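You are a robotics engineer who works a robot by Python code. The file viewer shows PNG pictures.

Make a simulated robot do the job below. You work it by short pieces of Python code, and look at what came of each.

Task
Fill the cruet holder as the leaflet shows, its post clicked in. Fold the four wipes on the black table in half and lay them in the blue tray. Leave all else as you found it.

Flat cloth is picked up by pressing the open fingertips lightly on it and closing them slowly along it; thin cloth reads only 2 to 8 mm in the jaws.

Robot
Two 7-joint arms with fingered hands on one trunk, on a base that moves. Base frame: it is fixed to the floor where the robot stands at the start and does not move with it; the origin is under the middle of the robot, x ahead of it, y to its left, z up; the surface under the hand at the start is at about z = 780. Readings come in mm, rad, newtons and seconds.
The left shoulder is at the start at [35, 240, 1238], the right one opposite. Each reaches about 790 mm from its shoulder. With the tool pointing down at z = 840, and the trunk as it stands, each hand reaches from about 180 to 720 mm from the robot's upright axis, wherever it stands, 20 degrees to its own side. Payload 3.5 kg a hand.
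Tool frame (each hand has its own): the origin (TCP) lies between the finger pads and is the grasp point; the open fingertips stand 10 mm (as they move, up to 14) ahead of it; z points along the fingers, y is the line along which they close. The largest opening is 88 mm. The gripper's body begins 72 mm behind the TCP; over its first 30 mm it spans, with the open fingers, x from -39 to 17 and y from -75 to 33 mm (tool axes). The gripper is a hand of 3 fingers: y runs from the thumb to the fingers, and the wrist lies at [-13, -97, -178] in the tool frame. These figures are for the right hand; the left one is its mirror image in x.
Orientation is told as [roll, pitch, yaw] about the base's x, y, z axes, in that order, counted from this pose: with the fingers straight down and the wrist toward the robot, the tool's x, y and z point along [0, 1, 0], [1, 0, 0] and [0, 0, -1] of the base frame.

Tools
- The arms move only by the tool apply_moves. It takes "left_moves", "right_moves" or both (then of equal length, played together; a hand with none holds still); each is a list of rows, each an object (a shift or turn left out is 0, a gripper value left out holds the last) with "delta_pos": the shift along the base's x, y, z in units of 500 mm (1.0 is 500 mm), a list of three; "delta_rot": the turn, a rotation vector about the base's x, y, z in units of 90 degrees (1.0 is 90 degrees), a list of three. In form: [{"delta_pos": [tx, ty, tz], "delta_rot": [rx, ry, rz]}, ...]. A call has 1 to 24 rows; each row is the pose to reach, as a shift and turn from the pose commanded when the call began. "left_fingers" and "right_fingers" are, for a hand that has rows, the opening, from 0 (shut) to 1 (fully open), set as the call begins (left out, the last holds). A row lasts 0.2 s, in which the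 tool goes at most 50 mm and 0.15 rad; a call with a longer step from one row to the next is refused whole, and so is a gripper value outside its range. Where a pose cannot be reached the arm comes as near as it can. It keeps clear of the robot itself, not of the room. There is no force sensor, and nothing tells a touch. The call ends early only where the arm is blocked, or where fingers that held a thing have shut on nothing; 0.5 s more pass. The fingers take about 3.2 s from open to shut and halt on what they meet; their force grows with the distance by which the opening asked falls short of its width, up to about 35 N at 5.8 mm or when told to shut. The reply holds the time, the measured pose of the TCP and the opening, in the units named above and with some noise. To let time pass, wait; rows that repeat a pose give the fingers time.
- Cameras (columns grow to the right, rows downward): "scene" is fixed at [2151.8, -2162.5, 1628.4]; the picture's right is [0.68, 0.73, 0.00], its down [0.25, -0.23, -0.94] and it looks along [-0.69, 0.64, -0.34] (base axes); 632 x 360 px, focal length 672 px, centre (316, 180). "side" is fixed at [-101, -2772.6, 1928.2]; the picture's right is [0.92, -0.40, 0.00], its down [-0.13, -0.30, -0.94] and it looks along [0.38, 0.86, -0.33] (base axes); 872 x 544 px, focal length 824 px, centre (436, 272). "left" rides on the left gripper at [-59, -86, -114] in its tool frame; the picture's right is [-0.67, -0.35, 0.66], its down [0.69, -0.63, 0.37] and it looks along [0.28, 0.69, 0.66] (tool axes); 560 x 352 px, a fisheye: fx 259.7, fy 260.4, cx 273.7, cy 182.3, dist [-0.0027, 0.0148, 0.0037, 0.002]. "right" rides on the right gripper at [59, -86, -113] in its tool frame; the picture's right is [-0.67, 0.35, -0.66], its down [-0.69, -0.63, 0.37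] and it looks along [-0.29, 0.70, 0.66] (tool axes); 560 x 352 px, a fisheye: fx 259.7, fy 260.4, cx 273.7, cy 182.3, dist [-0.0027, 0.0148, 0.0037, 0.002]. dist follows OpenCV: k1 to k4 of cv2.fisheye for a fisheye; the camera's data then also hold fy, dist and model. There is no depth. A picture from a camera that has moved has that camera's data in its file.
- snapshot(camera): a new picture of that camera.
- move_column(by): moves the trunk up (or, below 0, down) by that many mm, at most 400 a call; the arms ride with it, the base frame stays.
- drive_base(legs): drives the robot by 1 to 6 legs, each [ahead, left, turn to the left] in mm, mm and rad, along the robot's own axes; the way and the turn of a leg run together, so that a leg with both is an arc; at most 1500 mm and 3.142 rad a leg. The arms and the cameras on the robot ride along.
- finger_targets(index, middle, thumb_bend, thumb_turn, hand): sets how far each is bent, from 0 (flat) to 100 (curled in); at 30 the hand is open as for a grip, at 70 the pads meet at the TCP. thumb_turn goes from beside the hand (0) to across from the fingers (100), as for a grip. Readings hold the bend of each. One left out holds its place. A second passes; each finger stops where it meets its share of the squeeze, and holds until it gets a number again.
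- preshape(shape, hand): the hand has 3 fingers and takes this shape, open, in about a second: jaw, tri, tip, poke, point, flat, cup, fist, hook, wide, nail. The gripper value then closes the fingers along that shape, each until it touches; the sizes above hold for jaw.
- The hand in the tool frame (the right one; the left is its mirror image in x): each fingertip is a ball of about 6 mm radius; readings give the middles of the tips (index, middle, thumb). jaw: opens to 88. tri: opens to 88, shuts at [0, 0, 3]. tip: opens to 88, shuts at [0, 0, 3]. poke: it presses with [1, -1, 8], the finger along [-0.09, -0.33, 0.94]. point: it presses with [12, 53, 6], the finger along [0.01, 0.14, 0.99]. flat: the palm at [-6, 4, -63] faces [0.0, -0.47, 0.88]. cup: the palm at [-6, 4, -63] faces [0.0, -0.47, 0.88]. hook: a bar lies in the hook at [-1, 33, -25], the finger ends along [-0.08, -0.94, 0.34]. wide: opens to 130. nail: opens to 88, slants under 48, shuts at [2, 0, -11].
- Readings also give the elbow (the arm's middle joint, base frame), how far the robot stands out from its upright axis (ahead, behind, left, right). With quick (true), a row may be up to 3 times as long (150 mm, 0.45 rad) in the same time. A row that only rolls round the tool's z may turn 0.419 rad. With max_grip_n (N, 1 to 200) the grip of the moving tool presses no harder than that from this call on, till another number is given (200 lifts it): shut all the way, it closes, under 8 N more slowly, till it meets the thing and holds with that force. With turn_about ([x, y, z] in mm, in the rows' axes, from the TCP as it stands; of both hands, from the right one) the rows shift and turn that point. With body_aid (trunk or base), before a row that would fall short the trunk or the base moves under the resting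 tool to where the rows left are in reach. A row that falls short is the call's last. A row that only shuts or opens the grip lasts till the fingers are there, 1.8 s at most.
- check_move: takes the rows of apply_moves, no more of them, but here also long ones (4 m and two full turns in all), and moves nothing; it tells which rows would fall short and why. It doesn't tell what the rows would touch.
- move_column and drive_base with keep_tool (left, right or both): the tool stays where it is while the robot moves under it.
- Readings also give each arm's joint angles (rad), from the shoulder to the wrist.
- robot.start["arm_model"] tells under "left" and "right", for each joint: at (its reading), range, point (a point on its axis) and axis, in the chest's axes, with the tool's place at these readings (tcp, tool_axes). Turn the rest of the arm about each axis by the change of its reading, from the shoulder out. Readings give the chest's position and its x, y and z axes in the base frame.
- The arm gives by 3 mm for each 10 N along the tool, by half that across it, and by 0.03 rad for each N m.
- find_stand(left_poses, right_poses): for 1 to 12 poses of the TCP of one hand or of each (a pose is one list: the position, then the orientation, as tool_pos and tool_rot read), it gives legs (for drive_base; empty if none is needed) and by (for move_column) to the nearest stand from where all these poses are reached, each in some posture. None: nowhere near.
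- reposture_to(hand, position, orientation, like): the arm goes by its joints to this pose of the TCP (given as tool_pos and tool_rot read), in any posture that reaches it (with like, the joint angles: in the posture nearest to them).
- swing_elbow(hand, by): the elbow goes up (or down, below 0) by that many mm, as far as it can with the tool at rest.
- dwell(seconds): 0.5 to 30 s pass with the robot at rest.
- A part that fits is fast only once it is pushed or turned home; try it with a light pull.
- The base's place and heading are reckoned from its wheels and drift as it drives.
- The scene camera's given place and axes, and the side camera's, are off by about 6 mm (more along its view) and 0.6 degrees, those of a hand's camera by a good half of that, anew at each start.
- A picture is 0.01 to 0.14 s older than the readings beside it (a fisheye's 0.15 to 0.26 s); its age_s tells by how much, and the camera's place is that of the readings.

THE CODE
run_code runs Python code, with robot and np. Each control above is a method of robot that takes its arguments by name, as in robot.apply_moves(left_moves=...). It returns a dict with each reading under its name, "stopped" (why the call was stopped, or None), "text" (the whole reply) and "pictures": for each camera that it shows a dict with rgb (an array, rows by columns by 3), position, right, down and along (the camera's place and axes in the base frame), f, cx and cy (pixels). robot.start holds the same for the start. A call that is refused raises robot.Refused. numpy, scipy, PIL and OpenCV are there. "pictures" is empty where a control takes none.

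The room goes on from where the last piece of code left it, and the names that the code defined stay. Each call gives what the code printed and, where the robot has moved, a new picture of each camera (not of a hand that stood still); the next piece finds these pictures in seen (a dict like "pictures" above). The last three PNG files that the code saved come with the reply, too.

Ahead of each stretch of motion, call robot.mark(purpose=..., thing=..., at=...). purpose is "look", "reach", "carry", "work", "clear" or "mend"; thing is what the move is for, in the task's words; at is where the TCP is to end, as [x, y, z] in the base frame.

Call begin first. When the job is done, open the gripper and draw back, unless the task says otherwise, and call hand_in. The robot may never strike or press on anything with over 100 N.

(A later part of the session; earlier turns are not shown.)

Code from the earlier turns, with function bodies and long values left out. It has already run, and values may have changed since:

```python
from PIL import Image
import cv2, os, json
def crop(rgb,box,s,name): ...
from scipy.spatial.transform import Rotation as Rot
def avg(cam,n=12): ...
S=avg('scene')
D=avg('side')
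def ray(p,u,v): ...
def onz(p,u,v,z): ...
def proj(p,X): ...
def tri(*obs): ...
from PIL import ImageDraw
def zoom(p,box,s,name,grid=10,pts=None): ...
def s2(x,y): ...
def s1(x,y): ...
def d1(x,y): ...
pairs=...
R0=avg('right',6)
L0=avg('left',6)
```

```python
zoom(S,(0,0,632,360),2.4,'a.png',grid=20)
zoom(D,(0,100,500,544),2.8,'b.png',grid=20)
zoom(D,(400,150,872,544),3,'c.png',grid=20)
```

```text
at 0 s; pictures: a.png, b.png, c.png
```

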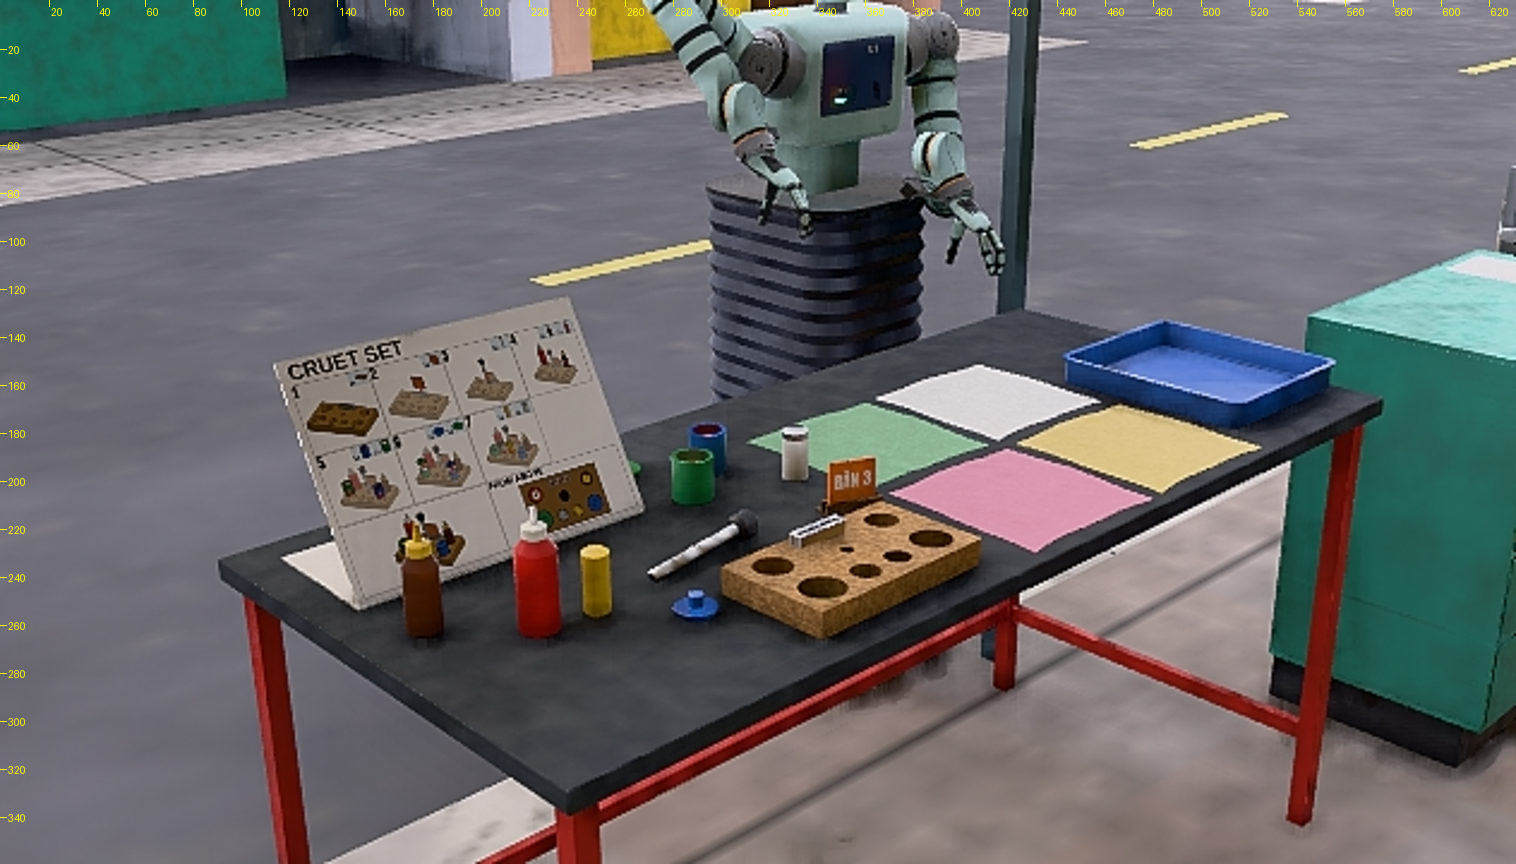

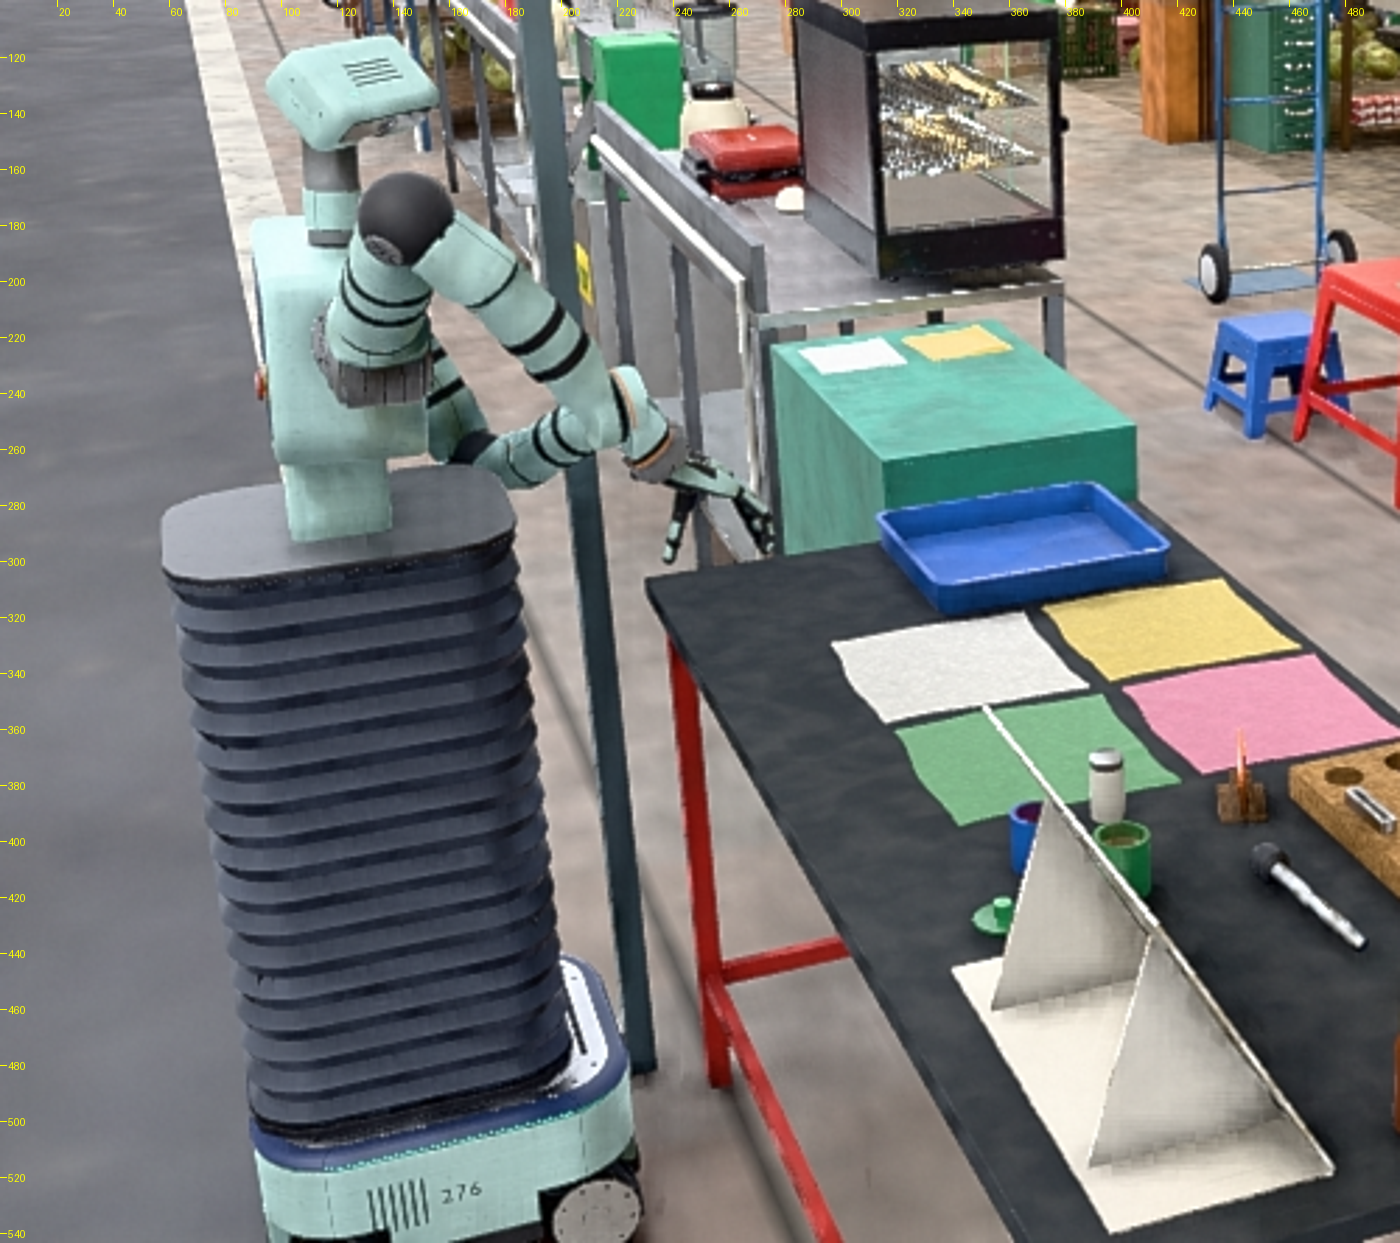

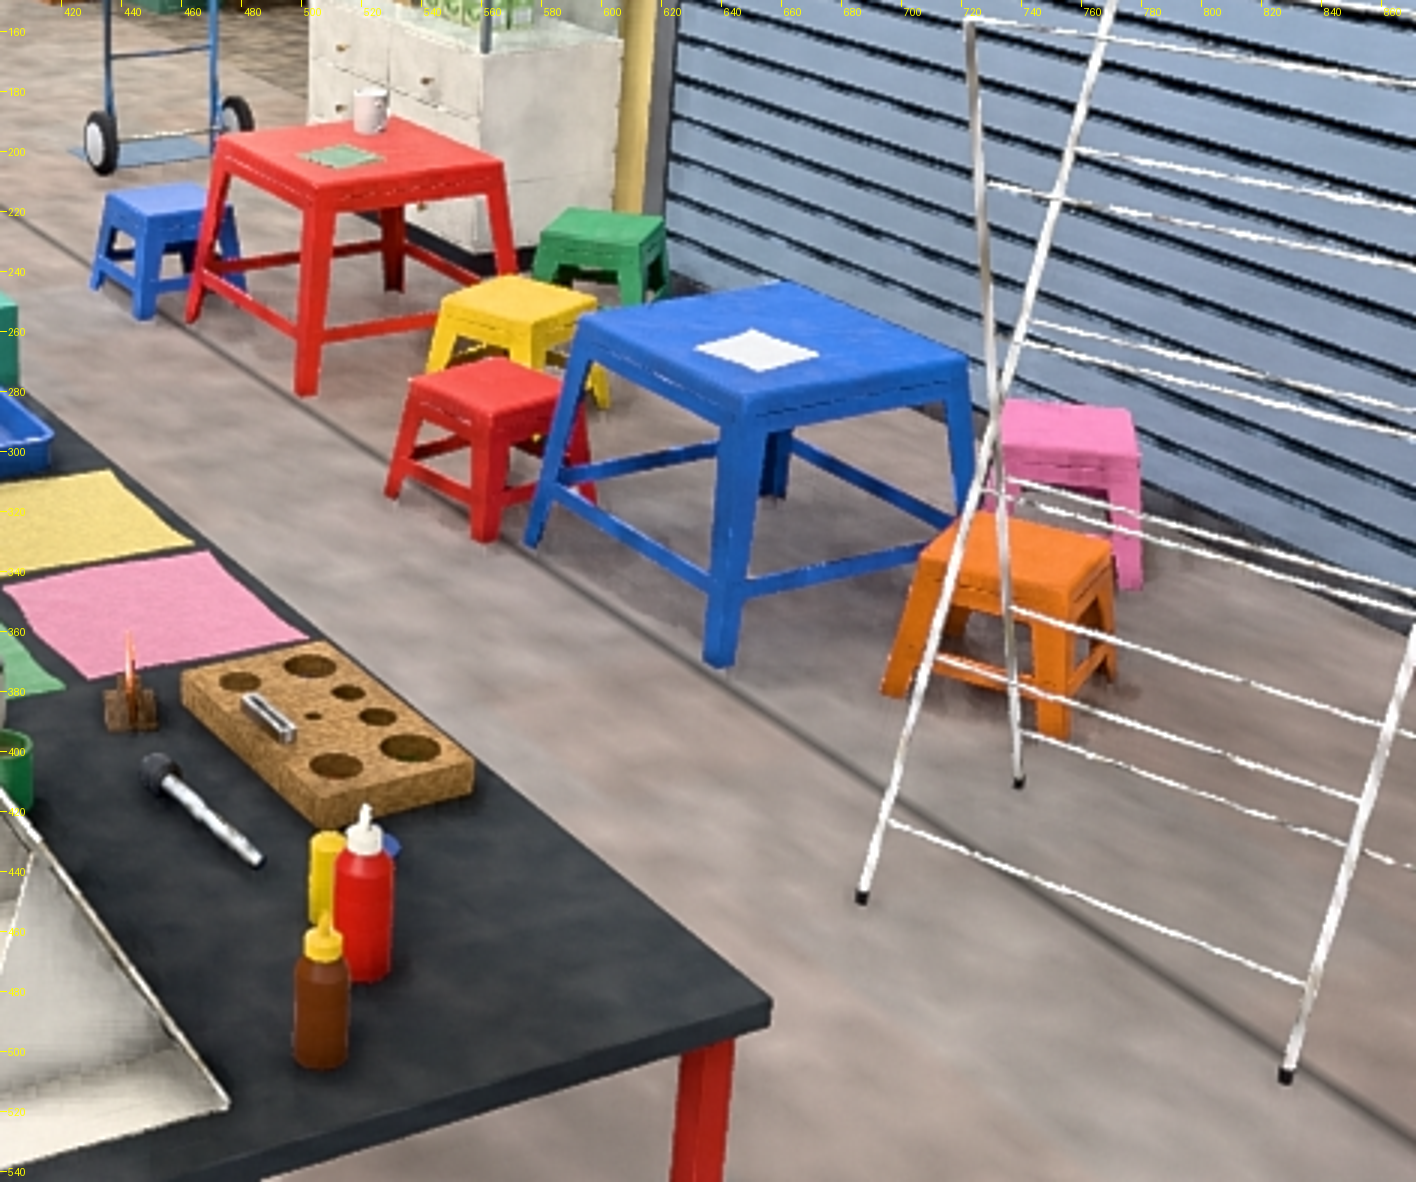

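```python
from scipy.optimize import least_squares
def mk(box,s): return lambda x,y:(box[0]+x/s-.5,box[1]+y/s-.5)
sa=mk((300,120),4.5); db=mk((220,260),4.5); ra=mk((80,0),3.5); lb=mk((140,0),3.5); sc=mk((260,0),6); sf=mk((0,0),2.4); dl=mk((0,100),2.8); dr=mk((400,150),3)
OBS={}
for k,(a,b) in pairs.items():
    if k not in('green_c2','blue_top'): OBS[k]=[('S',a),('D',b)]
OBS['w_00']=[('S',sa(291,207)),('D',db(433,443)),('R',ra(424,619))]
OBS['w_01']=[('S',sa(487,143)),('D',db(345,314)),('R',ra(94,276)),('L',lb(843,414))]
OBS['w_11']=[('S',sa(718,213)),('D',db(657,263)),('R',ra(387,148)),('L',lb(548,201))]
OBS['w_10']=[('S',sa(524,288)),('D',db(762,383)),('R',ra(628,397))]
OBS['g_01']=[('S',sa(274,215)),('D',db(447,455)),('R',ra(463,647))]
OBS['green_c3']=[('S',sa(506,295)),('D',db(782,395)),('R',ra(651,419))]
OBS['y_00']=[('S',sa(556,292)),('D',db(794,377)),('R',ra(634,377))]
OBS['y_01']=[('S',sa(750,217)),('D',db(683,256)),('R',ra(399,134)),('L',lb(523,200))]
OBS['y_11']=[('S',sa(1019,298)),('D',db(975,209)),('R',ra(559,85)),('L',lb(399,125))]
OBS['y_10']=[('S',sa(831,386)),('D',db(1104,320)),('R',ra(741,271))]
OBS['p_01']=[('S',sa(539,301)),('D',db(812,385)),('R',ra(657,397))]
OBS['p_11']=[('S',sa(814,395)),('D',db(1123,331)),('R',ra(757,290))]
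OBS['p_10']=[('S',sa(594,497)),('D',db(1276,462))]
OBS['T_01']=[('S',sc(1000,772)),('D',db(46,211))]
OBS['T_10']=[('S',sf(567,796)),('D',dr(772,1001))]
OBS['blue_top']=[('S',s2(385,132)),('R',ra(975,953))]
OBS['glid']=[('D',d1(191,410)),('R',ra(985,1113))]
OBS['leaf_br']=[('S',s1(1272,738)),('R',ra(1022,1005))]
del OBS['leaf_br']
def toolR(rpy):
    return Rot.from_euler('xyz',rpy).as_matrix()@np.array([[0,1,0],[1,0,0],[0,0,-1.]]).T
st=robot.start
def tipw(st,h,i): return np.array(st[h+'_tool_pos'])+toolR(st[h+'_tool_rot'])@np.array(st[h+'_fingertips'][i])
KN=[('S',sc(816,651),tipw(st,'left',2)),('S',sc(921,680),tipw(st,'left',0)),('S',sc(941,678),tipw(st,'left',1)),('S',sc(345,553),tipw(st,'right',2)),('S',sc(452,587),tipw(st,'right',1)),
    ('D',db(86,177),tipw(st,'right',2)),('D',db(246,164),tipw(st,'right',1))]
for c,uv,X in KN: print(c,np.array(uv),proj({'S':S,'D':D}[c],X))
CAM0={'S':S,'D':D,'R':R0,'L':L0}
def adj(p,x):
    q=dict(p); Rm=Rot.from_rotvec(x[3:6]).as_matrix()
    q['position']=np.array(p['position'])+x[:3]
    for a in('right','down','along'): q[a]=Rm@np.array(p[a])
    return q
names=list(OBS); X0=np.array([tri(*[(CAM0[c],*uv) for c,uv in OBS[k]])[0] for k in names])
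flat=[k for k in names if k[:2] in('w_','g_','y_','p_') or k in('green_c1','green_c3','pink_c1')]
def res(x):
    C={c:adj(CAM0[c],x[6*i:6*i+6]) for i,c in enumerate('SDRL')}
    zt=x[24]; X=x[25:].reshape(-1,3); r=[]
    for i,c in enumerate('SDRL'):
        s=1 if c in'SD' else .55
        r+=list(x[6*i:6*i+3]/(5*s))+list(x[6*i+3:6*i+6]/(np.radians(.45)*s))
    for k,Xk in zip(names,X):
        for c,uv in OBS[k]: r+=list((proj(C[c],Xk)-uv)/.5)
        if k in flat: r.append((Xk[2]-zt-1.5)/1.)
        if k[:2]=='T_': r.append((Xk[2]-zt)/1.)
    for c,uv,Xk in KN: r+=list((proj(C[c],Xk)-uv)/.7)
    return np.array(r)
sol=least_squares(res,np.r_[np.zeros(24),780,X0.ravel()],loss='soft_l1',x_scale='jac')
x=sol.x; print('zt',x[24],'cost',sol.cost)
for i,c in enumerate('SDRL'): print(c,x[6*i:6*i+3],np.round(np.degrees(x[6*i+3:6*i+6]),2).tolist())
CADJ={c:x[6*i:6*i+6].copy() for i,c in enumerate('SDRL')}
Sc=adj(S,CADJ['S']);Dc=adj(D,CADJ['D']);Rc=adj(R0,CADJ['R'])
PT=dict(zip(names,x[25:].reshape(-1,3)))
for k in names: print(k,PT[k])
```

```text
S [395.5 108. ] [395.5 115.2]
S [413.  112.8] [413.  120.1]
S [416.3 112.5] [415.3 119.7]
S [317.   91.7] [317.6  98.3]
S [334.8  97.3] [333.9 103.8]
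D [238.6 298.8] [242.4 299.1]
D [274.2 295.9] [276.2 296.1]
zt 778.7144567899085 cost 22.092867205371494
S [ 1.2  0.3 -3.4] [-0.64, -0.06, -0.07]
D [-0.2  2.4  2. ] [-0.07, 0.2, -0.33]
R [-2.3  0.   4.2] [0.04, -0.14, -0.24]
L [-1.1  0.5  1.1] [0.01, -0.02, 0.17]
holder_nearx_-y [  868.1 -1040.5   816. ]
holder_farx_-y [ 1030.3 -1036.7   817. ]
holder_farx_+y [1024.4 -757.8  816.7]
holder_nearx_+y [ 860.9 -758.8  815.6]
holder_bot [ 1030.7 -1036.9   783. ]
h_red [ 908.1 -995.1  817. ]
h_green [ 988.2 -993.3  817.2]
h_salt [ 991.3 -926.   816.9]
h_yel [ 989.9 -870.3  817.4]
h_blue [ 983.7 -803.6  816.9]
h_brown [ 904.  -805.6  816.7]
h_post [ 935.3 -900.   816.8]
salt_top [ 665.6 -724.9  852.7]
green_top [ 624.7 -874.9  843.3]
knob [ 767.  -913.9  801.3]
post_tip [  785.8 -1078.6   789.9]
yel_top [  802.5 -1172.    857.9]
red_tip [  793.6 -1247.2   932.5]
brown_tip [  706.3 -1342.2   910.7]
leaf_bl [  611.5 -1371.9   782.7]
leaf_tl [  461.1 -1369.2  1045.7]
leaf_tr [ 465.3 -949.8 1043.9]
leaf_back [  418.7 -1370.2   783.2]
green_c1 [ 516.3 -680.5  780.3]
green_c3 [ 771.9 -432.7  780.3]
pink_c1 [ 795.7 -675.6  780.8]
card_t1 [ 793.9 -789.3  856.1]
card_t2 [ 818.1 -727.   854.9]
slot1 [ 886.8 -939.3  831.6]
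slot2 [ 886.4 -863.   831.7]
w_00 [ 515.  -405.2  780.2]
w_01 [ 517.7 -154.1  780.2]
w_11 [ 771.1 -159.8  780.4]
w_10 [ 768.3 -409.2  780.5]
g_01 [ 518.8 -429.5  780.3]
y_00 [ 793.7 -403.   780. ]
y_01 [ 795.3 -152.3  780.2]
y_11 [1049.3 -155.7  780.3]
y_10 [1048.5 -406.5  780.3]
p_01 [ 797.8 -425.7  780.2]
p_11 [1051.2 -430.9  780.2]
p_10 [1050.4 -681.6  780.5]
T_01 [348.8 173.3 777.7]
T_10 [ 1077.1 -1420.1   777.8]
blue_top [ 562.  -793.2  841.9]
glid [ 493.5 -892.1  807. ]
at 0 s; pictures: none, as the robot has not moved
```

```python
def ortho(p,xr,yr,z,res,name=None,grid=100,pts=None):
    # picture: up = +x, left = +y
    xs=np.arange(xr[1],xr[0],-res); ys=np.arange(yr[1],yr[0],-res)
    XX,YY=np.meshgrid(xs,ys,indexing='ij')
    uv=proj(p,np.stack([XX.ravel(),YY.ravel(),np.full(XX.size,z)],1)).reshape(*XX.shape,2).astype(np.float32)
    im=cv2.remap(p['rgb'],uv[...,0],uv[...,1],cv2.INTER_CUBIC)
    if name:
        I=Image.fromarray(im);d=ImageDraw.Draw(I)
        for X in range(int(np.ceil(xr[0]/grid))*grid,int(xr[1]),grid):
            r=(xr[1]-X)/res; d.line([(0,r),(8,r)],fill=(255,255,0)); d.text((10,r-5),str(X),fill=(255,255,0))
            for Y in range(int(np.ceil(yr[0]/grid))*grid,int(yr[1]),grid):
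                c=(yr[1]-Y)/res; d.line([(c-2,r),(c+2,r)],fill=(0,255,255)); d.line([(c,r-2),(c,r+2)],fill=(0,255,255))
        for Y in range(int(np.ceil(yr[0]/grid))*grid,int(yr[1]),grid):
            c=(yr[1]-Y)/res; d.line([(c,0),(c,8)],fill=(255,255,0)); d.text((c+2,8),str(Y),fill=(255,255,0))
        if pts is not None:
            for q in np.atleast_2d(pts):
                r=(xr[1]-q[0])/res;c=(yr[1]-q[1])/res; d.ellipse([c-1.5,r-1.5,c+1.5,r+1.5],fill=(255,0,255))
        I.save(name)
    return im
ortho(Sc,(250,1150),(-1500,300),779,1.2,'a.png')
ortho(Dc,(250,1150),(-1500,300),779,1.2,'b.png')
for n,uv in dict(rack1=dr(862,903),rack2=dr(1286,1082),rack3=dr(1018,786),blue1=dr(718,667),blue2=dr(530,547),orange=dr(890,695),pole=dl(645,1072),leg=dl(720,1087),wheel=dl(600,1243)).items(): print(n,onz(Dc,*uv,0))
for n,uv in dict(leg=sf(1300,825),leg2=sf(1005,688),cab=sf(1270,690),cab2=sf(1455,767)).items(): print(n,onz(Sc,*uv,0))
print('T00',onz(Sc,*sf(220,562),779),'T11',onz(Sc,*sf(1383,400),779))
print('blid',onz(Sc,*s2(349,652),786))
for k,(a,b) in dict(t00=(sa(645,128),db(518,219)),t01=(sa(836,61),db(420,106)),t11=(sa(1156,138),db(764,55)),t10=(sa(972,215),db(891,158))).items(): print(k,tri((Sc,*a),(Dc,*b)))
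for pose in ([900,-200,850,0,0,0],[1000,-200,790,0,0,0],[800,-200,790,0,0,0],[1000,-200,850,0,-.5,0]):
    r=robot.find_stand(right_poses=[pose]); print(pose,r.get('text') if r else r)
```

```text
rack1 [2146.1 -362.2    0. ]
rack2 [2358.6 -923.9   -0. ]
rack3 [2598.  -189.3   -0. ]
blue1 [2424.1  346.4    0. ]
blue2 [2410.7  918.7    0. ]
orange [2624.8  140.6    0. ]
pole [287.7 204.    0. ]
leg [379.4 121.9  -0. ]
wheel [ 161.6 -162.2    0. ]
leg [1039.5  128.1    0. ]
leg2 [386.9 129.9   0. ]
cab [756.7 507.    0. ]
cab2 [1139.1  500.1    0. ]
T00 [  368.4 -1426.8   779. ] T11 [1068.   161.9  779. ]
blid [  879.5 -1091.1   786. ]
t00 (array([ 667.4, -125.6,  823.3]), [0.7732321160488339, 0.7732321160485979])
t01 (array([667.9, 159.3, 823.3]), [0.12656745263630276, 0.12656745263621613])
t11 (array([984.5, 161. , 822.9]), [0.2666221826360614, 0.26662218263603765])
t10 (array([ 986.7, -128.8,  826. ]), [0.4583286158219695, 0.45832861582205425])
[900, -200, 850, 0, 0, 0] legs: [[75.0, -75.0, 0.0], [0.0, 0.0, 0.262]]
by: -300.0
[1000, -200, 790, 0, 0, 0] legs: [[1125.0, -150.0, 0.0]]
by: -300.0
[800, -200, 790, 0, 0, 0] legs: [[75.0, -75.0, 0.0], [0.0, 0.0, 0.262]]
by: -300.0
[1000, -200, 850, 0, -0.5, 0] legs: [[150.0, -375.0, 0.0], [0.0, 0.0, 1.571]]
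by: -200.0
at 0 s; pictures: scene, side, a.png, b.png
```

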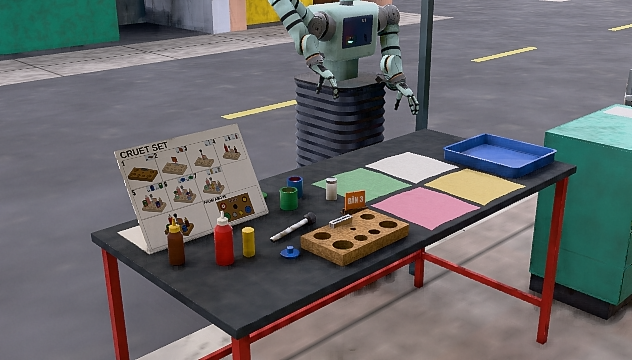

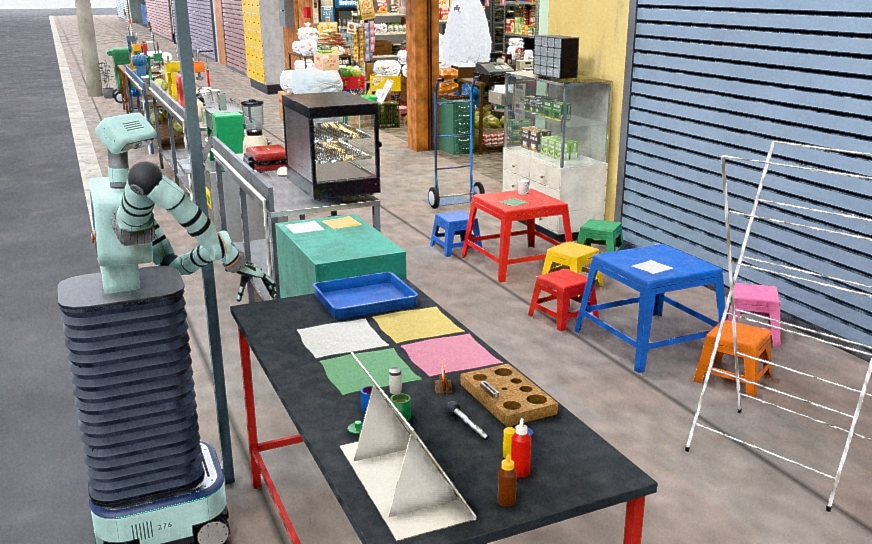

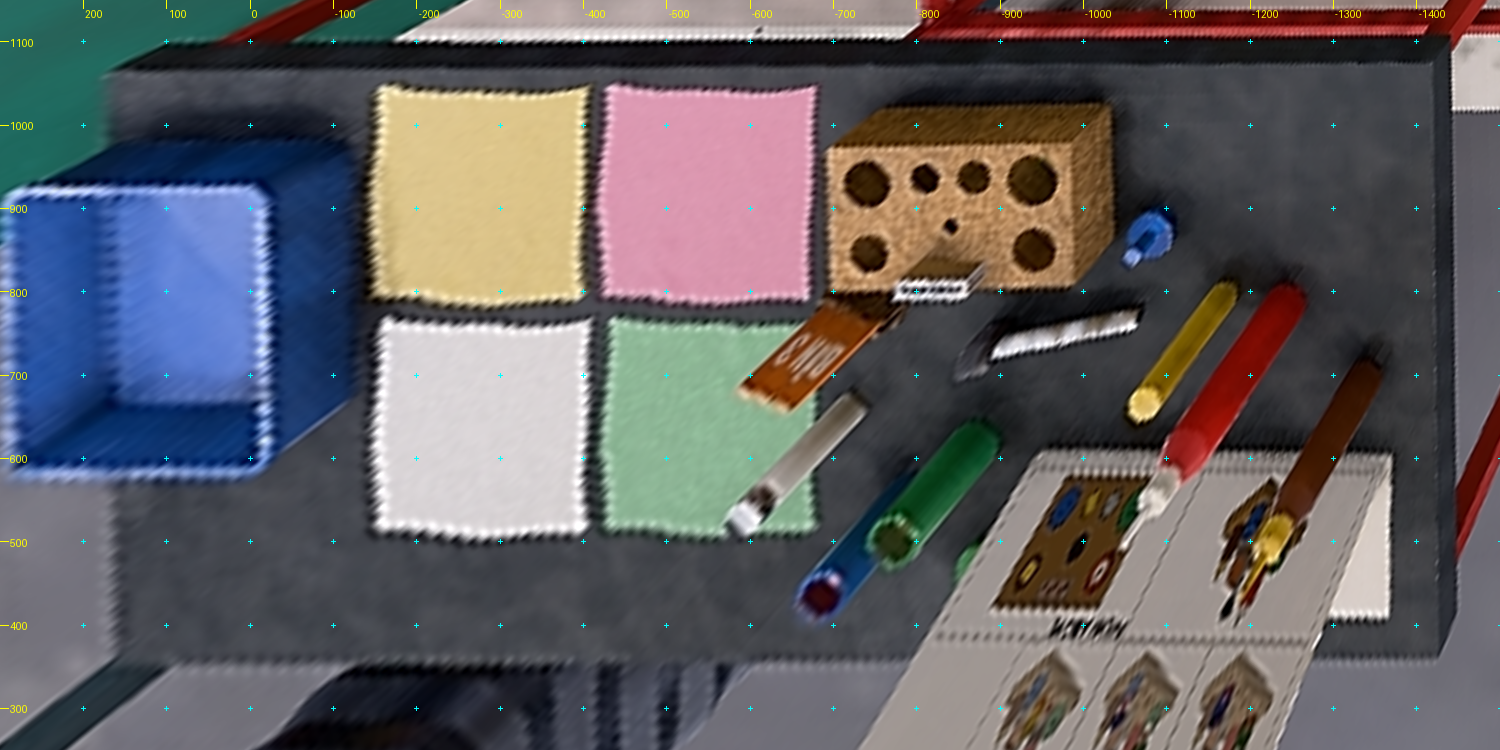

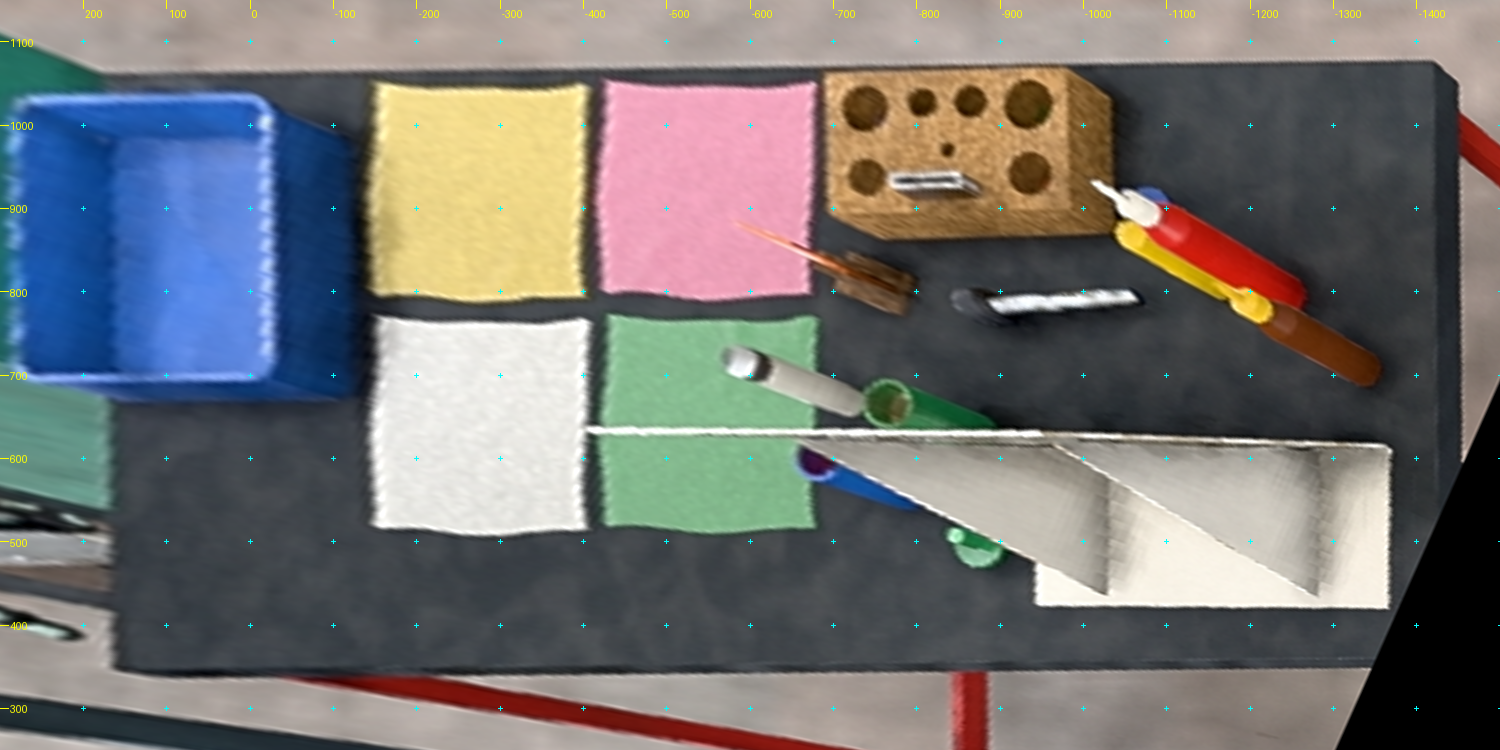

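```python
AM=robot.start['arm_model']
def fk(h,q,full=False):
    m=AM[h]; Rm=np.eye(3); t=np.zeros(3); pts=[];axs=[]
    for i in range(7):
        a=np.array(m['axis'][i]);a=a/np.linalg.norm(a);p=np.array(m['point'][i])
        pts.append(Rm@p+t);axs.append(Rm@a)
        Ri=Rot.from_rotvec(a*(q[i]-m['at'][i])).as_matrix()
        t=Rm@(p-Ri@p)+t; Rm=Rm@Ri
    P_=Rm@np.array(m['tcp'])+t; T=Rm@np.array(m['tool_axes']).T
    return (P_,T,np.array(pts),np.array(axs)) if full else (P_,T)
def ik(h,P_,T,q0,iters=60,margin=.05):
    rg=np.array(AM[h]['range']); q=np.clip(np.array(q0,float),rg[:,0]+margin,rg[:,1]-margin)
    for it in range(iters):
        p,Rm,pts,ax=fk(h,q,True)
        e=np.r_[(P_-p)/300,Rot.from_matrix(T@Rm.T).as_rotvec()]
        if np.linalg.norm(e)<1e-3: break
        J=np.vstack([np.cross(ax,p-pts).T/300,ax.T])
        free=np.ones(7,bool)
        for k in range(3):
            Jf=J*free; dq=Jf.T@np.linalg.solve(Jf@Jf.T+2e-3*np.eye(6),e)
            bad=((q<=rg[:,0]+margin+1e-6)&(dq<0))|((q>=rg[:,1]-margin-1e-6)&(dq>0))
            if not bad.any(): break
            free&=~bad
        n=np.abs(dq).max()
        if n>.3: dq*=.3/n
        q=np.clip(q+dq,rg[:,0]+margin,rg[:,1]-margin)
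    p,Rm=fk(h,q)
    return q,np.linalg.norm(P_-p),np.linalg.norm(Rot.from_matrix(T@Rm.T).as_rotvec())
C0=np.array(st['chest axes']).T; c0=np.array(st['chest position'])
for h in('left','right'):
    p,T,pts,ax=fk(h,st[h+'_joint angles'],True); print(c0+C0@p,st[h+'_tool_pos']); print(np.linalg.norm(np.diff(pts,axis=0),axis=1), (T.T@(pts-p).T).T[-3:])
rng=np.random.default_rng(0)
def best_ik(h,Pw,Tw,cpos,C,n=12):
    rg=np.array(AM[h]['range']); out=[]
    for k in range(n):
        q0=AM[h]['at'] if k==0 else rng.uniform(rg[:,0],rg[:,1])
        q,ep,er=ik(h,C.T@(np.array(Pw)-cpos),C.T@Tw,q0)
        if ep<1.5 and er<.01: out.append(q)
    return out
for dz in (0,-150,-250,-300):
    for pitch in (0,-.35,-.7):
        mx=0
        for X in range(600,950,20):
            if best_ik('right',[X,-240,805],toolR([0,pitch,0]),c0+[0,0,dz],C0,4): mx=X
            else: break
        print(dz,pitch,mx)
# body
for n,(a,b) in dict(frontright=(sc(480,530),dl(480,558)),).items(): print(n,tri((Sc,*a),(Dc,*b)))
ortho(Dc,(-400,500),(-450,450),950,1.5,'a.png'); ortho(Sc,(-400,500),(-450,450),950,1.5,'b.png'); ortho(Dc,(-400,500),(-450,450),250,1.5,'c.png')
```

```text
[401.9 -40.6 910.8] [402.9, -42.3, 909.1]
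[ 67.4  90.4 212.7  95.9 194.5  55. ] [[ 148.5 -192.9  -77.1]
 [  12.6  -96.9 -177.8]
 [  12.7  -63.8 -133.9]]
[ 333.  -426.9 1032.7] [334.7, -428.8, 1030.9]
[ 67.4  90.3 212.8  96.  194.4  55.1] [[ -48.4 -208.  -333.3]
 [ -12.7  -96.9 -177.8]
 [ -12.7  -63.7 -133.8]]
0 0 660
0 -0.35 660
0 -0.7 680
-150 0 720
-150 -0.35 760
-150 -0.7 780
-250 0 720
-250 -0.35 640
-250 -0.7 620
-300 0 720
-300 -0.35 780
-300 -0.7 0
frontright (array([ 115.4, -145.4,  964.6]), [7.995171299498424, 7.995171299498449])
at 0 s; pictures: a.png, b.png, c.png
```

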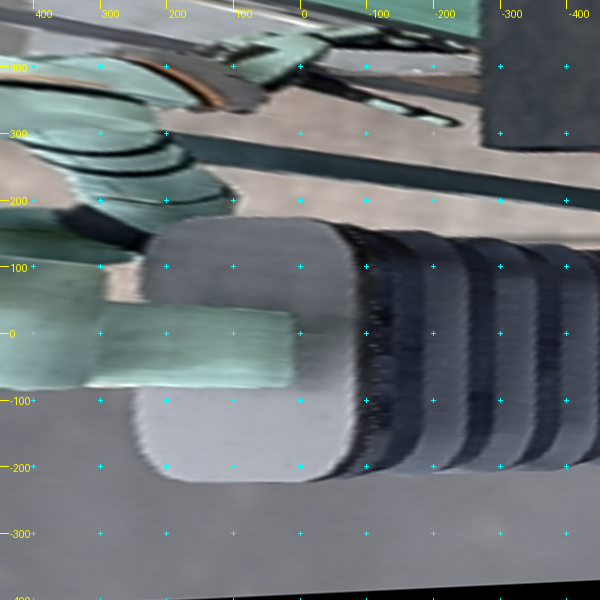

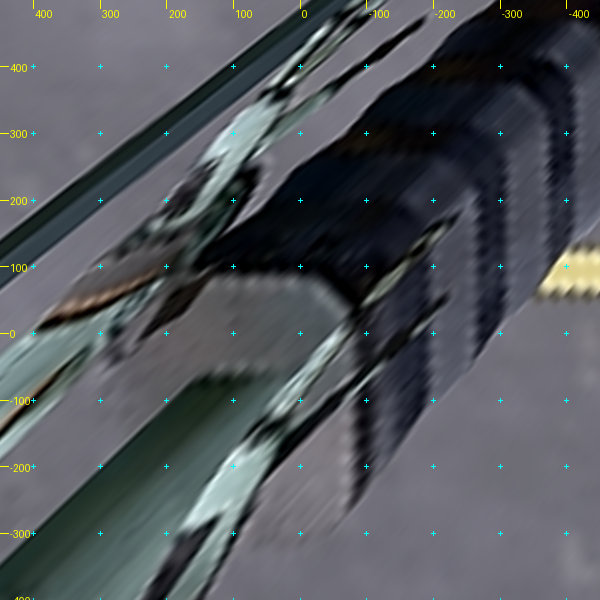

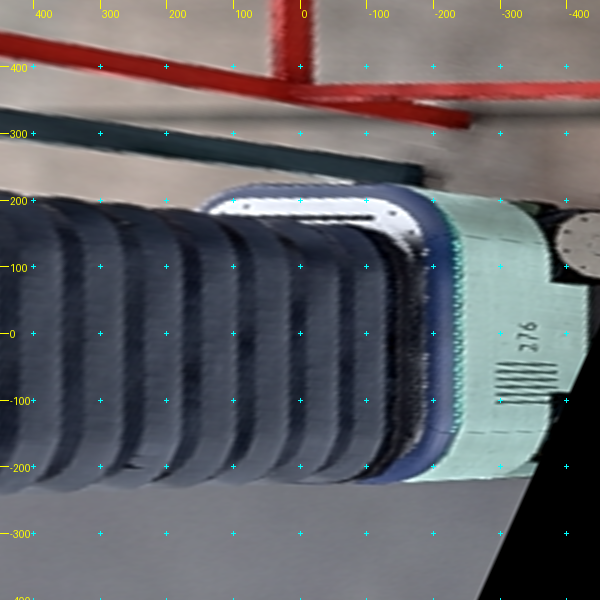

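```python
from scipy.spatial.transform import Slerp
ST=dict(robot.start)
CMD={}
def meas(h,r=None):
    r=r or ST
    return np.array(r[h+'_tool_pos'],float),toolR(r[h+'_tool_rot'])
def sync(hs=('left','right')):
    for h in hs: CMD[h]=meas(h)
sync()
def upd(r):
    for k,v in r.items():
        if k!='pictures': ST[k]=v
    return r
def rpy(T): return Rot.from_matrix(T@np.array([[0,1,0],[1,0,0],[0,0,-1.]])).as_euler('xyz')
def show(hs=('left','right')):
    for h in hs:
        print(h,'pos',ST[h+'_tool_pos'],'rot',ST[h+'_tool_rot'],'w',ST[h+'_width'],'elb',ST[h+'_elbow'],'q',ST[h+'_joint angles'],'| cmd',CMD[h][0])
    print('t',ST['clock'],'base',ST['robot x, y, heading'],'chest',ST['chest position'],'stopped',ST['stopped'])
def dense(h,wps,blend=30,start=None):
    p0,T0=start or CMD[h]
    Ps=[np.array(p0,float)];Ts=[T0]
    for w in wps:
        Ps.append(np.array(w[0],float)); Ts.append(w[1] if w[1] is not None else Ts[-1])
    Ps=np.array(Ps); Rs=Rot.from_matrix(np.array(Ts)); n=len(Ps)-1
    u=np.linspace(0,n,200*n+1); X=np.stack([np.interp(u,np.arange(n+1),Ps[:,i]) for i in range(3)],1)
    for k in range(1,n):   # round the corners
        l0=np.linalg.norm(Ps[k]-Ps[k-1]);l1=np.linalg.norm(Ps[k+1]-Ps[k])
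        if l0<1 or l1<1 or blend<=0: continue
        b=min(blend,.45*l0,.45*l1); ua,ub=k-b/l0,k+b/l1
        A=Ps[k]+(Ps[k-1]-Ps[k])*b/l0;B=Ps[k]+(Ps[k+1]-Ps[k])*b/l1
        m=(u>ua)&(u<ub); t=np.where(u[m]<k,.5*(u[m]-ua)/(k-ua),.5+.5*(u[m]-k)/(ub-k))[:,None]
        X[m]=(1-t)**2*A+2*t*(1-t)*Ps[k]+t**2*B
    return X,Slerp(np.arange(n+1),Rs)(u)
def plan(h,wps,v=40,w=.12,blend=30,n=None,ease=True,start=None):
    X,Rs=dense(h,wps,blend,start)
    ds=np.maximum(np.linalg.norm(np.diff(X,axis=0),axis=1)/v,(Rs[1:]*Rs[:-1].inv()).magnitude()/w)+1e-9
    s=np.r_[0,np.cumsum(ds)]; L=s[-1]
    if n is None: n=max(1,int(np.ceil(L+(1 if ease and L>1.5 else 0)-1e-3)))
    wt=np.ones(n)
    if ease and n>2: wt[0]=.6;wt[-1]=.4
    t=np.cumsum(wt)/wt.sum()*L
    idx=np.clip(np.searchsorted(s,t-1e-9),0,len(s)-1); idx[-1]=len(s)-1
    return [(X[i],Rs[int(i)].as_matrix()) for i in idx]
def torows(h,poses):
    p0,T0=CMD[h]
    return [{'delta_pos':((p-p0)/500).tolist(),'delta_rot':(Rot.from_matrix(T@T0.T).as_rotvec()/(np.pi/2)).tolist()} for p,T in poses]
def run(L=None,R=None,lf=None,rf=None,check=False,**kw):
    PL={h:list(p) for h,p in(('left',L),('right',R)) if p}
    n=max(len(p) for p in PL.values())
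    for p in PL.values(): p+= [p[-1]]*(n-len(p))
    if check:
        idx=np.unique(np.round(np.linspace(0,n-1,min(n,24))).astype(int))
        r=robot.check_move(**{h+'_moves':torows(h,[p[i] for i in idx]) for h,p in PL.items()}); print(r['text']); return r
    k=int(np.ceil(n/24)); m=int(np.ceil(n/k))
    for i in range(0,n,m):
        a={h+'_moves':torows(h,p[i:i+m]) for h,p in PL.items()}
        if lf is not None and i==0: a['left_fingers']=float(lf)
        if rf is not None and i==0: a['right_fingers']=float(rf)
        r=upd(robot.apply_moves(**a,**kw))
        for h,p in PL.items(): CMD[h]=p[i:i+m][-1]
        if r['stopped']:
            print('STOPPED',r['text']); sync(list(PL)); break
    return r
def both(wl,wr,**k):
    n=max(len(plan('left',wl,**k)),len(plan('right',wr,**k)))
    return dict(L=plan('left',wl,n=n,**k),R=plan('right',wr,n=n,**k))
mv=both([([330,170,1100],toolR([0,0,0]))],[([230,-430,1100],toolR([0,0,-1.6]))])
run(**mv,check=True)
```

```text
left hand would fall short: row 12, 13, 14, 15 (row 12: joint 3, 4, 7 at its end (1 is at the shoulder); short by 22.0 mm and 0.0 rad; the last pose is in reach with the trunk moved by 50.0 mm; with body_aid the robot looks for a place from which the rows are in reach)
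right hand would fall short: row 6, 7, 8, 9, 10, 11, 12, 13, 14, 15 (row 6: joint 2, 4 at its end (1 is at the shoulder); short by 9.0 mm and 0.105 rad; the last pose is in reach with the trunk moved by 50.0 mm; with body_aid the robot looks for a place from which the rows are in reach)
left fingertips at the last pose, as now bent (base frame): [[378.0, 166.0, 1100.0], [379.0, 180.0, 1099.0], [279.0, 171.0, 1100.0]]
right fingertips at the last pose, as now bent (base frame): [[232.0, -478.0, 1100.0], [218.0, -479.0, 1099.0], [230.0, -379.0, 1101.0]]
at 0 s; pictures: scene, side
```

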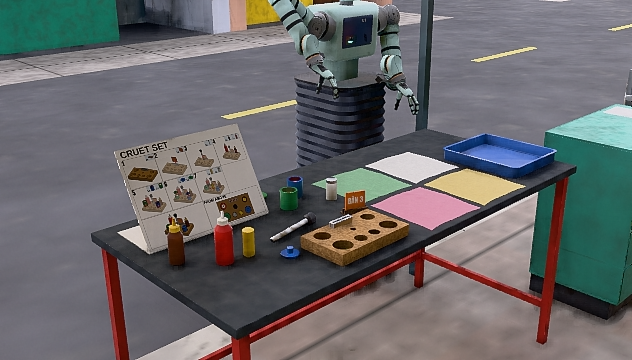

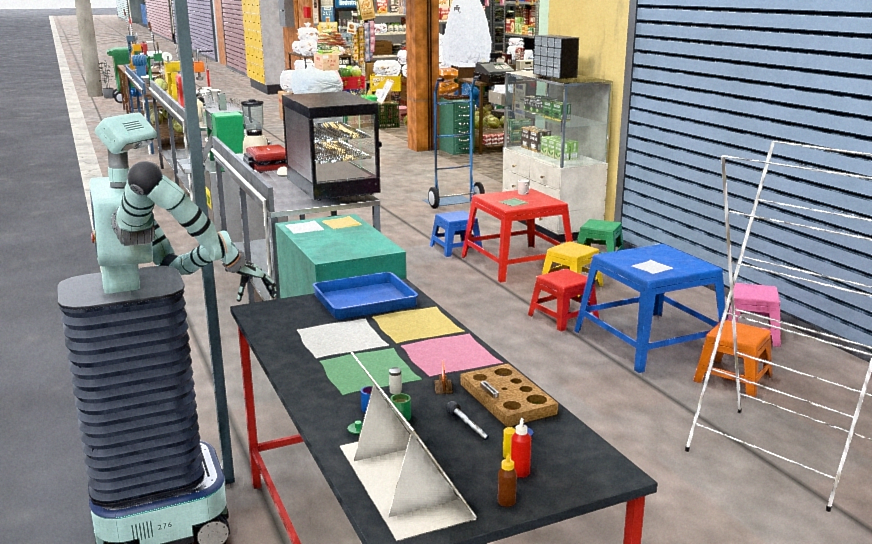

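```python
for pl,pr,yw in (([450,200,1110],[330,-560,1110],-1.5),([470,230,1110],[380,-560,1110],-1.3),([480,150,1110],[400,-520,1110],-1.2)):
    mv=both([(pl,toolR([0,0,0]))],[(pr,toolR([0,0,yw]))])
    run(**mv,check=True)
```

```text
every row is in reach
left fingertips at the last pose, as now bent (base frame): [[498.0, 196.0, 1110.0], [499.0, 210.0, 1109.0], [399.0, 201.0, 1110.0]]
right fingertips at the last pose, as now bent (base frame): [[337.0, -607.0, 1110.0], [323.0, -609.0, 1109.0], [325.0, -509.0, 1111.0]]
every row is in reach
left fingertips at the last pose, as now bent (base frame): [[518.0, 226.0, 1110.0], [519.0, 240.0, 1109.0], [419.0, 231.0, 1110.0]]
right fingertips at the last pose, as now bent (base frame): [[397.0, -605.0, 1110.0], [384.0, -610.0, 1109.0], [365.0, -511.0, 1111.0]]
every row is in reach
left fingertips at the last pose, as now bent (base frame): [[528.0, 146.0, 1110.0], [529.0, 160.0, 1109.0], [429.0, 151.0, 1110.0]]
right fingertips at the last pose, as now bent (base frame): [[421.0, -563.0, 1110.0], [409.0, -569.0, 1109.0], [381.0, -472.0, 1111.0]]
at 0 s; pictures: scene, side
```

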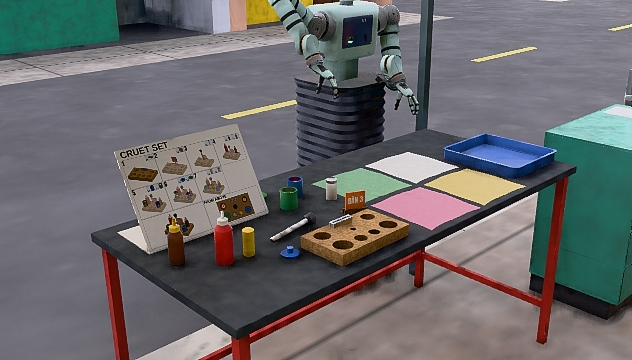

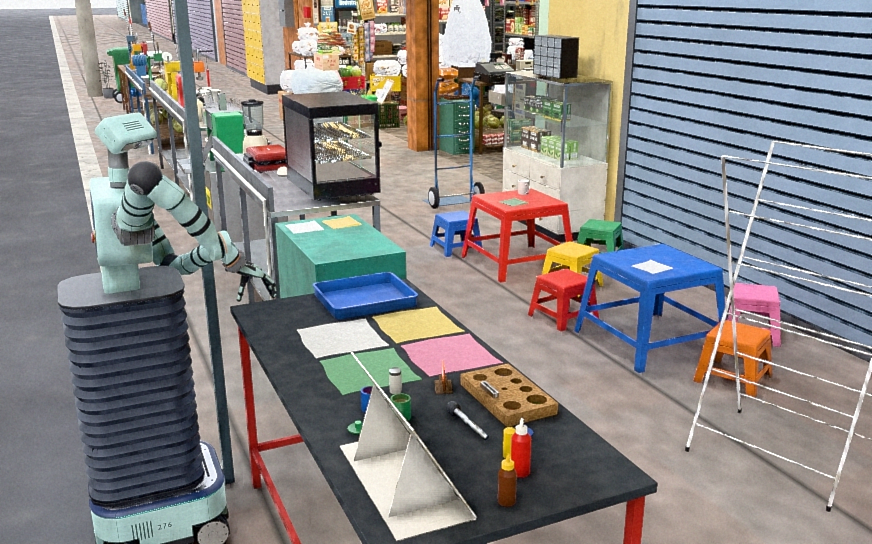

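```python
robot.mark(purpose='look',thing='the way round the black table',at=[330,-560,1110])
r=run(R=plan('right',[([330,-560,1110],toolR([0,0,-1.5]))]))
show()
def snap(c):
    p=robot.snapshot(camera=c)['pictures'][c]; return p
def pin(p,yaw,pitch,fov,name,W=1100,H=800):
    al=np.array([np.cos(yaw)*np.cos(pitch),np.sin(yaw)*np.cos(pitch),np.sin(pitch)]); ri=np.array([np.sin(yaw),-np.cos(yaw),0]); dn=np.cross(al,ri)
    f=W/2/np.tan(fov/2); u,v=np.meshgrid(np.arange(W)-W/2,np.arange(H)-H/2)
    X=np.array(p['position'])+al*1000+(u[...,None]*ri+v[...,None]*dn)*1000/f
    uv=proj(p,X.reshape(-1,3)).reshape(H,W,2).astype(np.float32)
    im=cv2.remap(p['rgb'],uv[...,0],uv[...,1],cv2.INTER_CUBIC); Image.fromarray(im).save(name)
    return dict(rgb=im,position=np.array(p['position']),right=ri,down=dn,along=al,f=f,cx=W/2,cy=H/2)
R1=avg('right',4)
pin(R1,-1.3,-.45,1.9,'a.png')
ortho(R1,(-800,2400),(-3200,-600),0,3,'b.png',grid=200)
```

```text
left pos [402.5, -42.2, 909.1] rot [0.005, 0.004, 0.002] w 87.6 elb [150.0, 180.0, 966.0] q [0.422, -0.103, -0.733, 1.805, 0.389, -2.082, 1.487] | cmd [402.9 -42.3 909.1]
right pos [329.1, -558.8, 1112.0] rot [-0.005, 0.002, -1.499] w 87.6 elb [60.0, -466.0, 1437.0] q [0.035, 2.33, -0.377, 2.018, 1.866, -1.342, 2.356] | cmd [ 330. -560. 1110.]
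t 4.0 base [-3.6, -2.2, -0.003] chest [-12.0, -2.2, 1238.7] stopped None
at 4 s; pictures: scene, right, side, a.png, b.png
```

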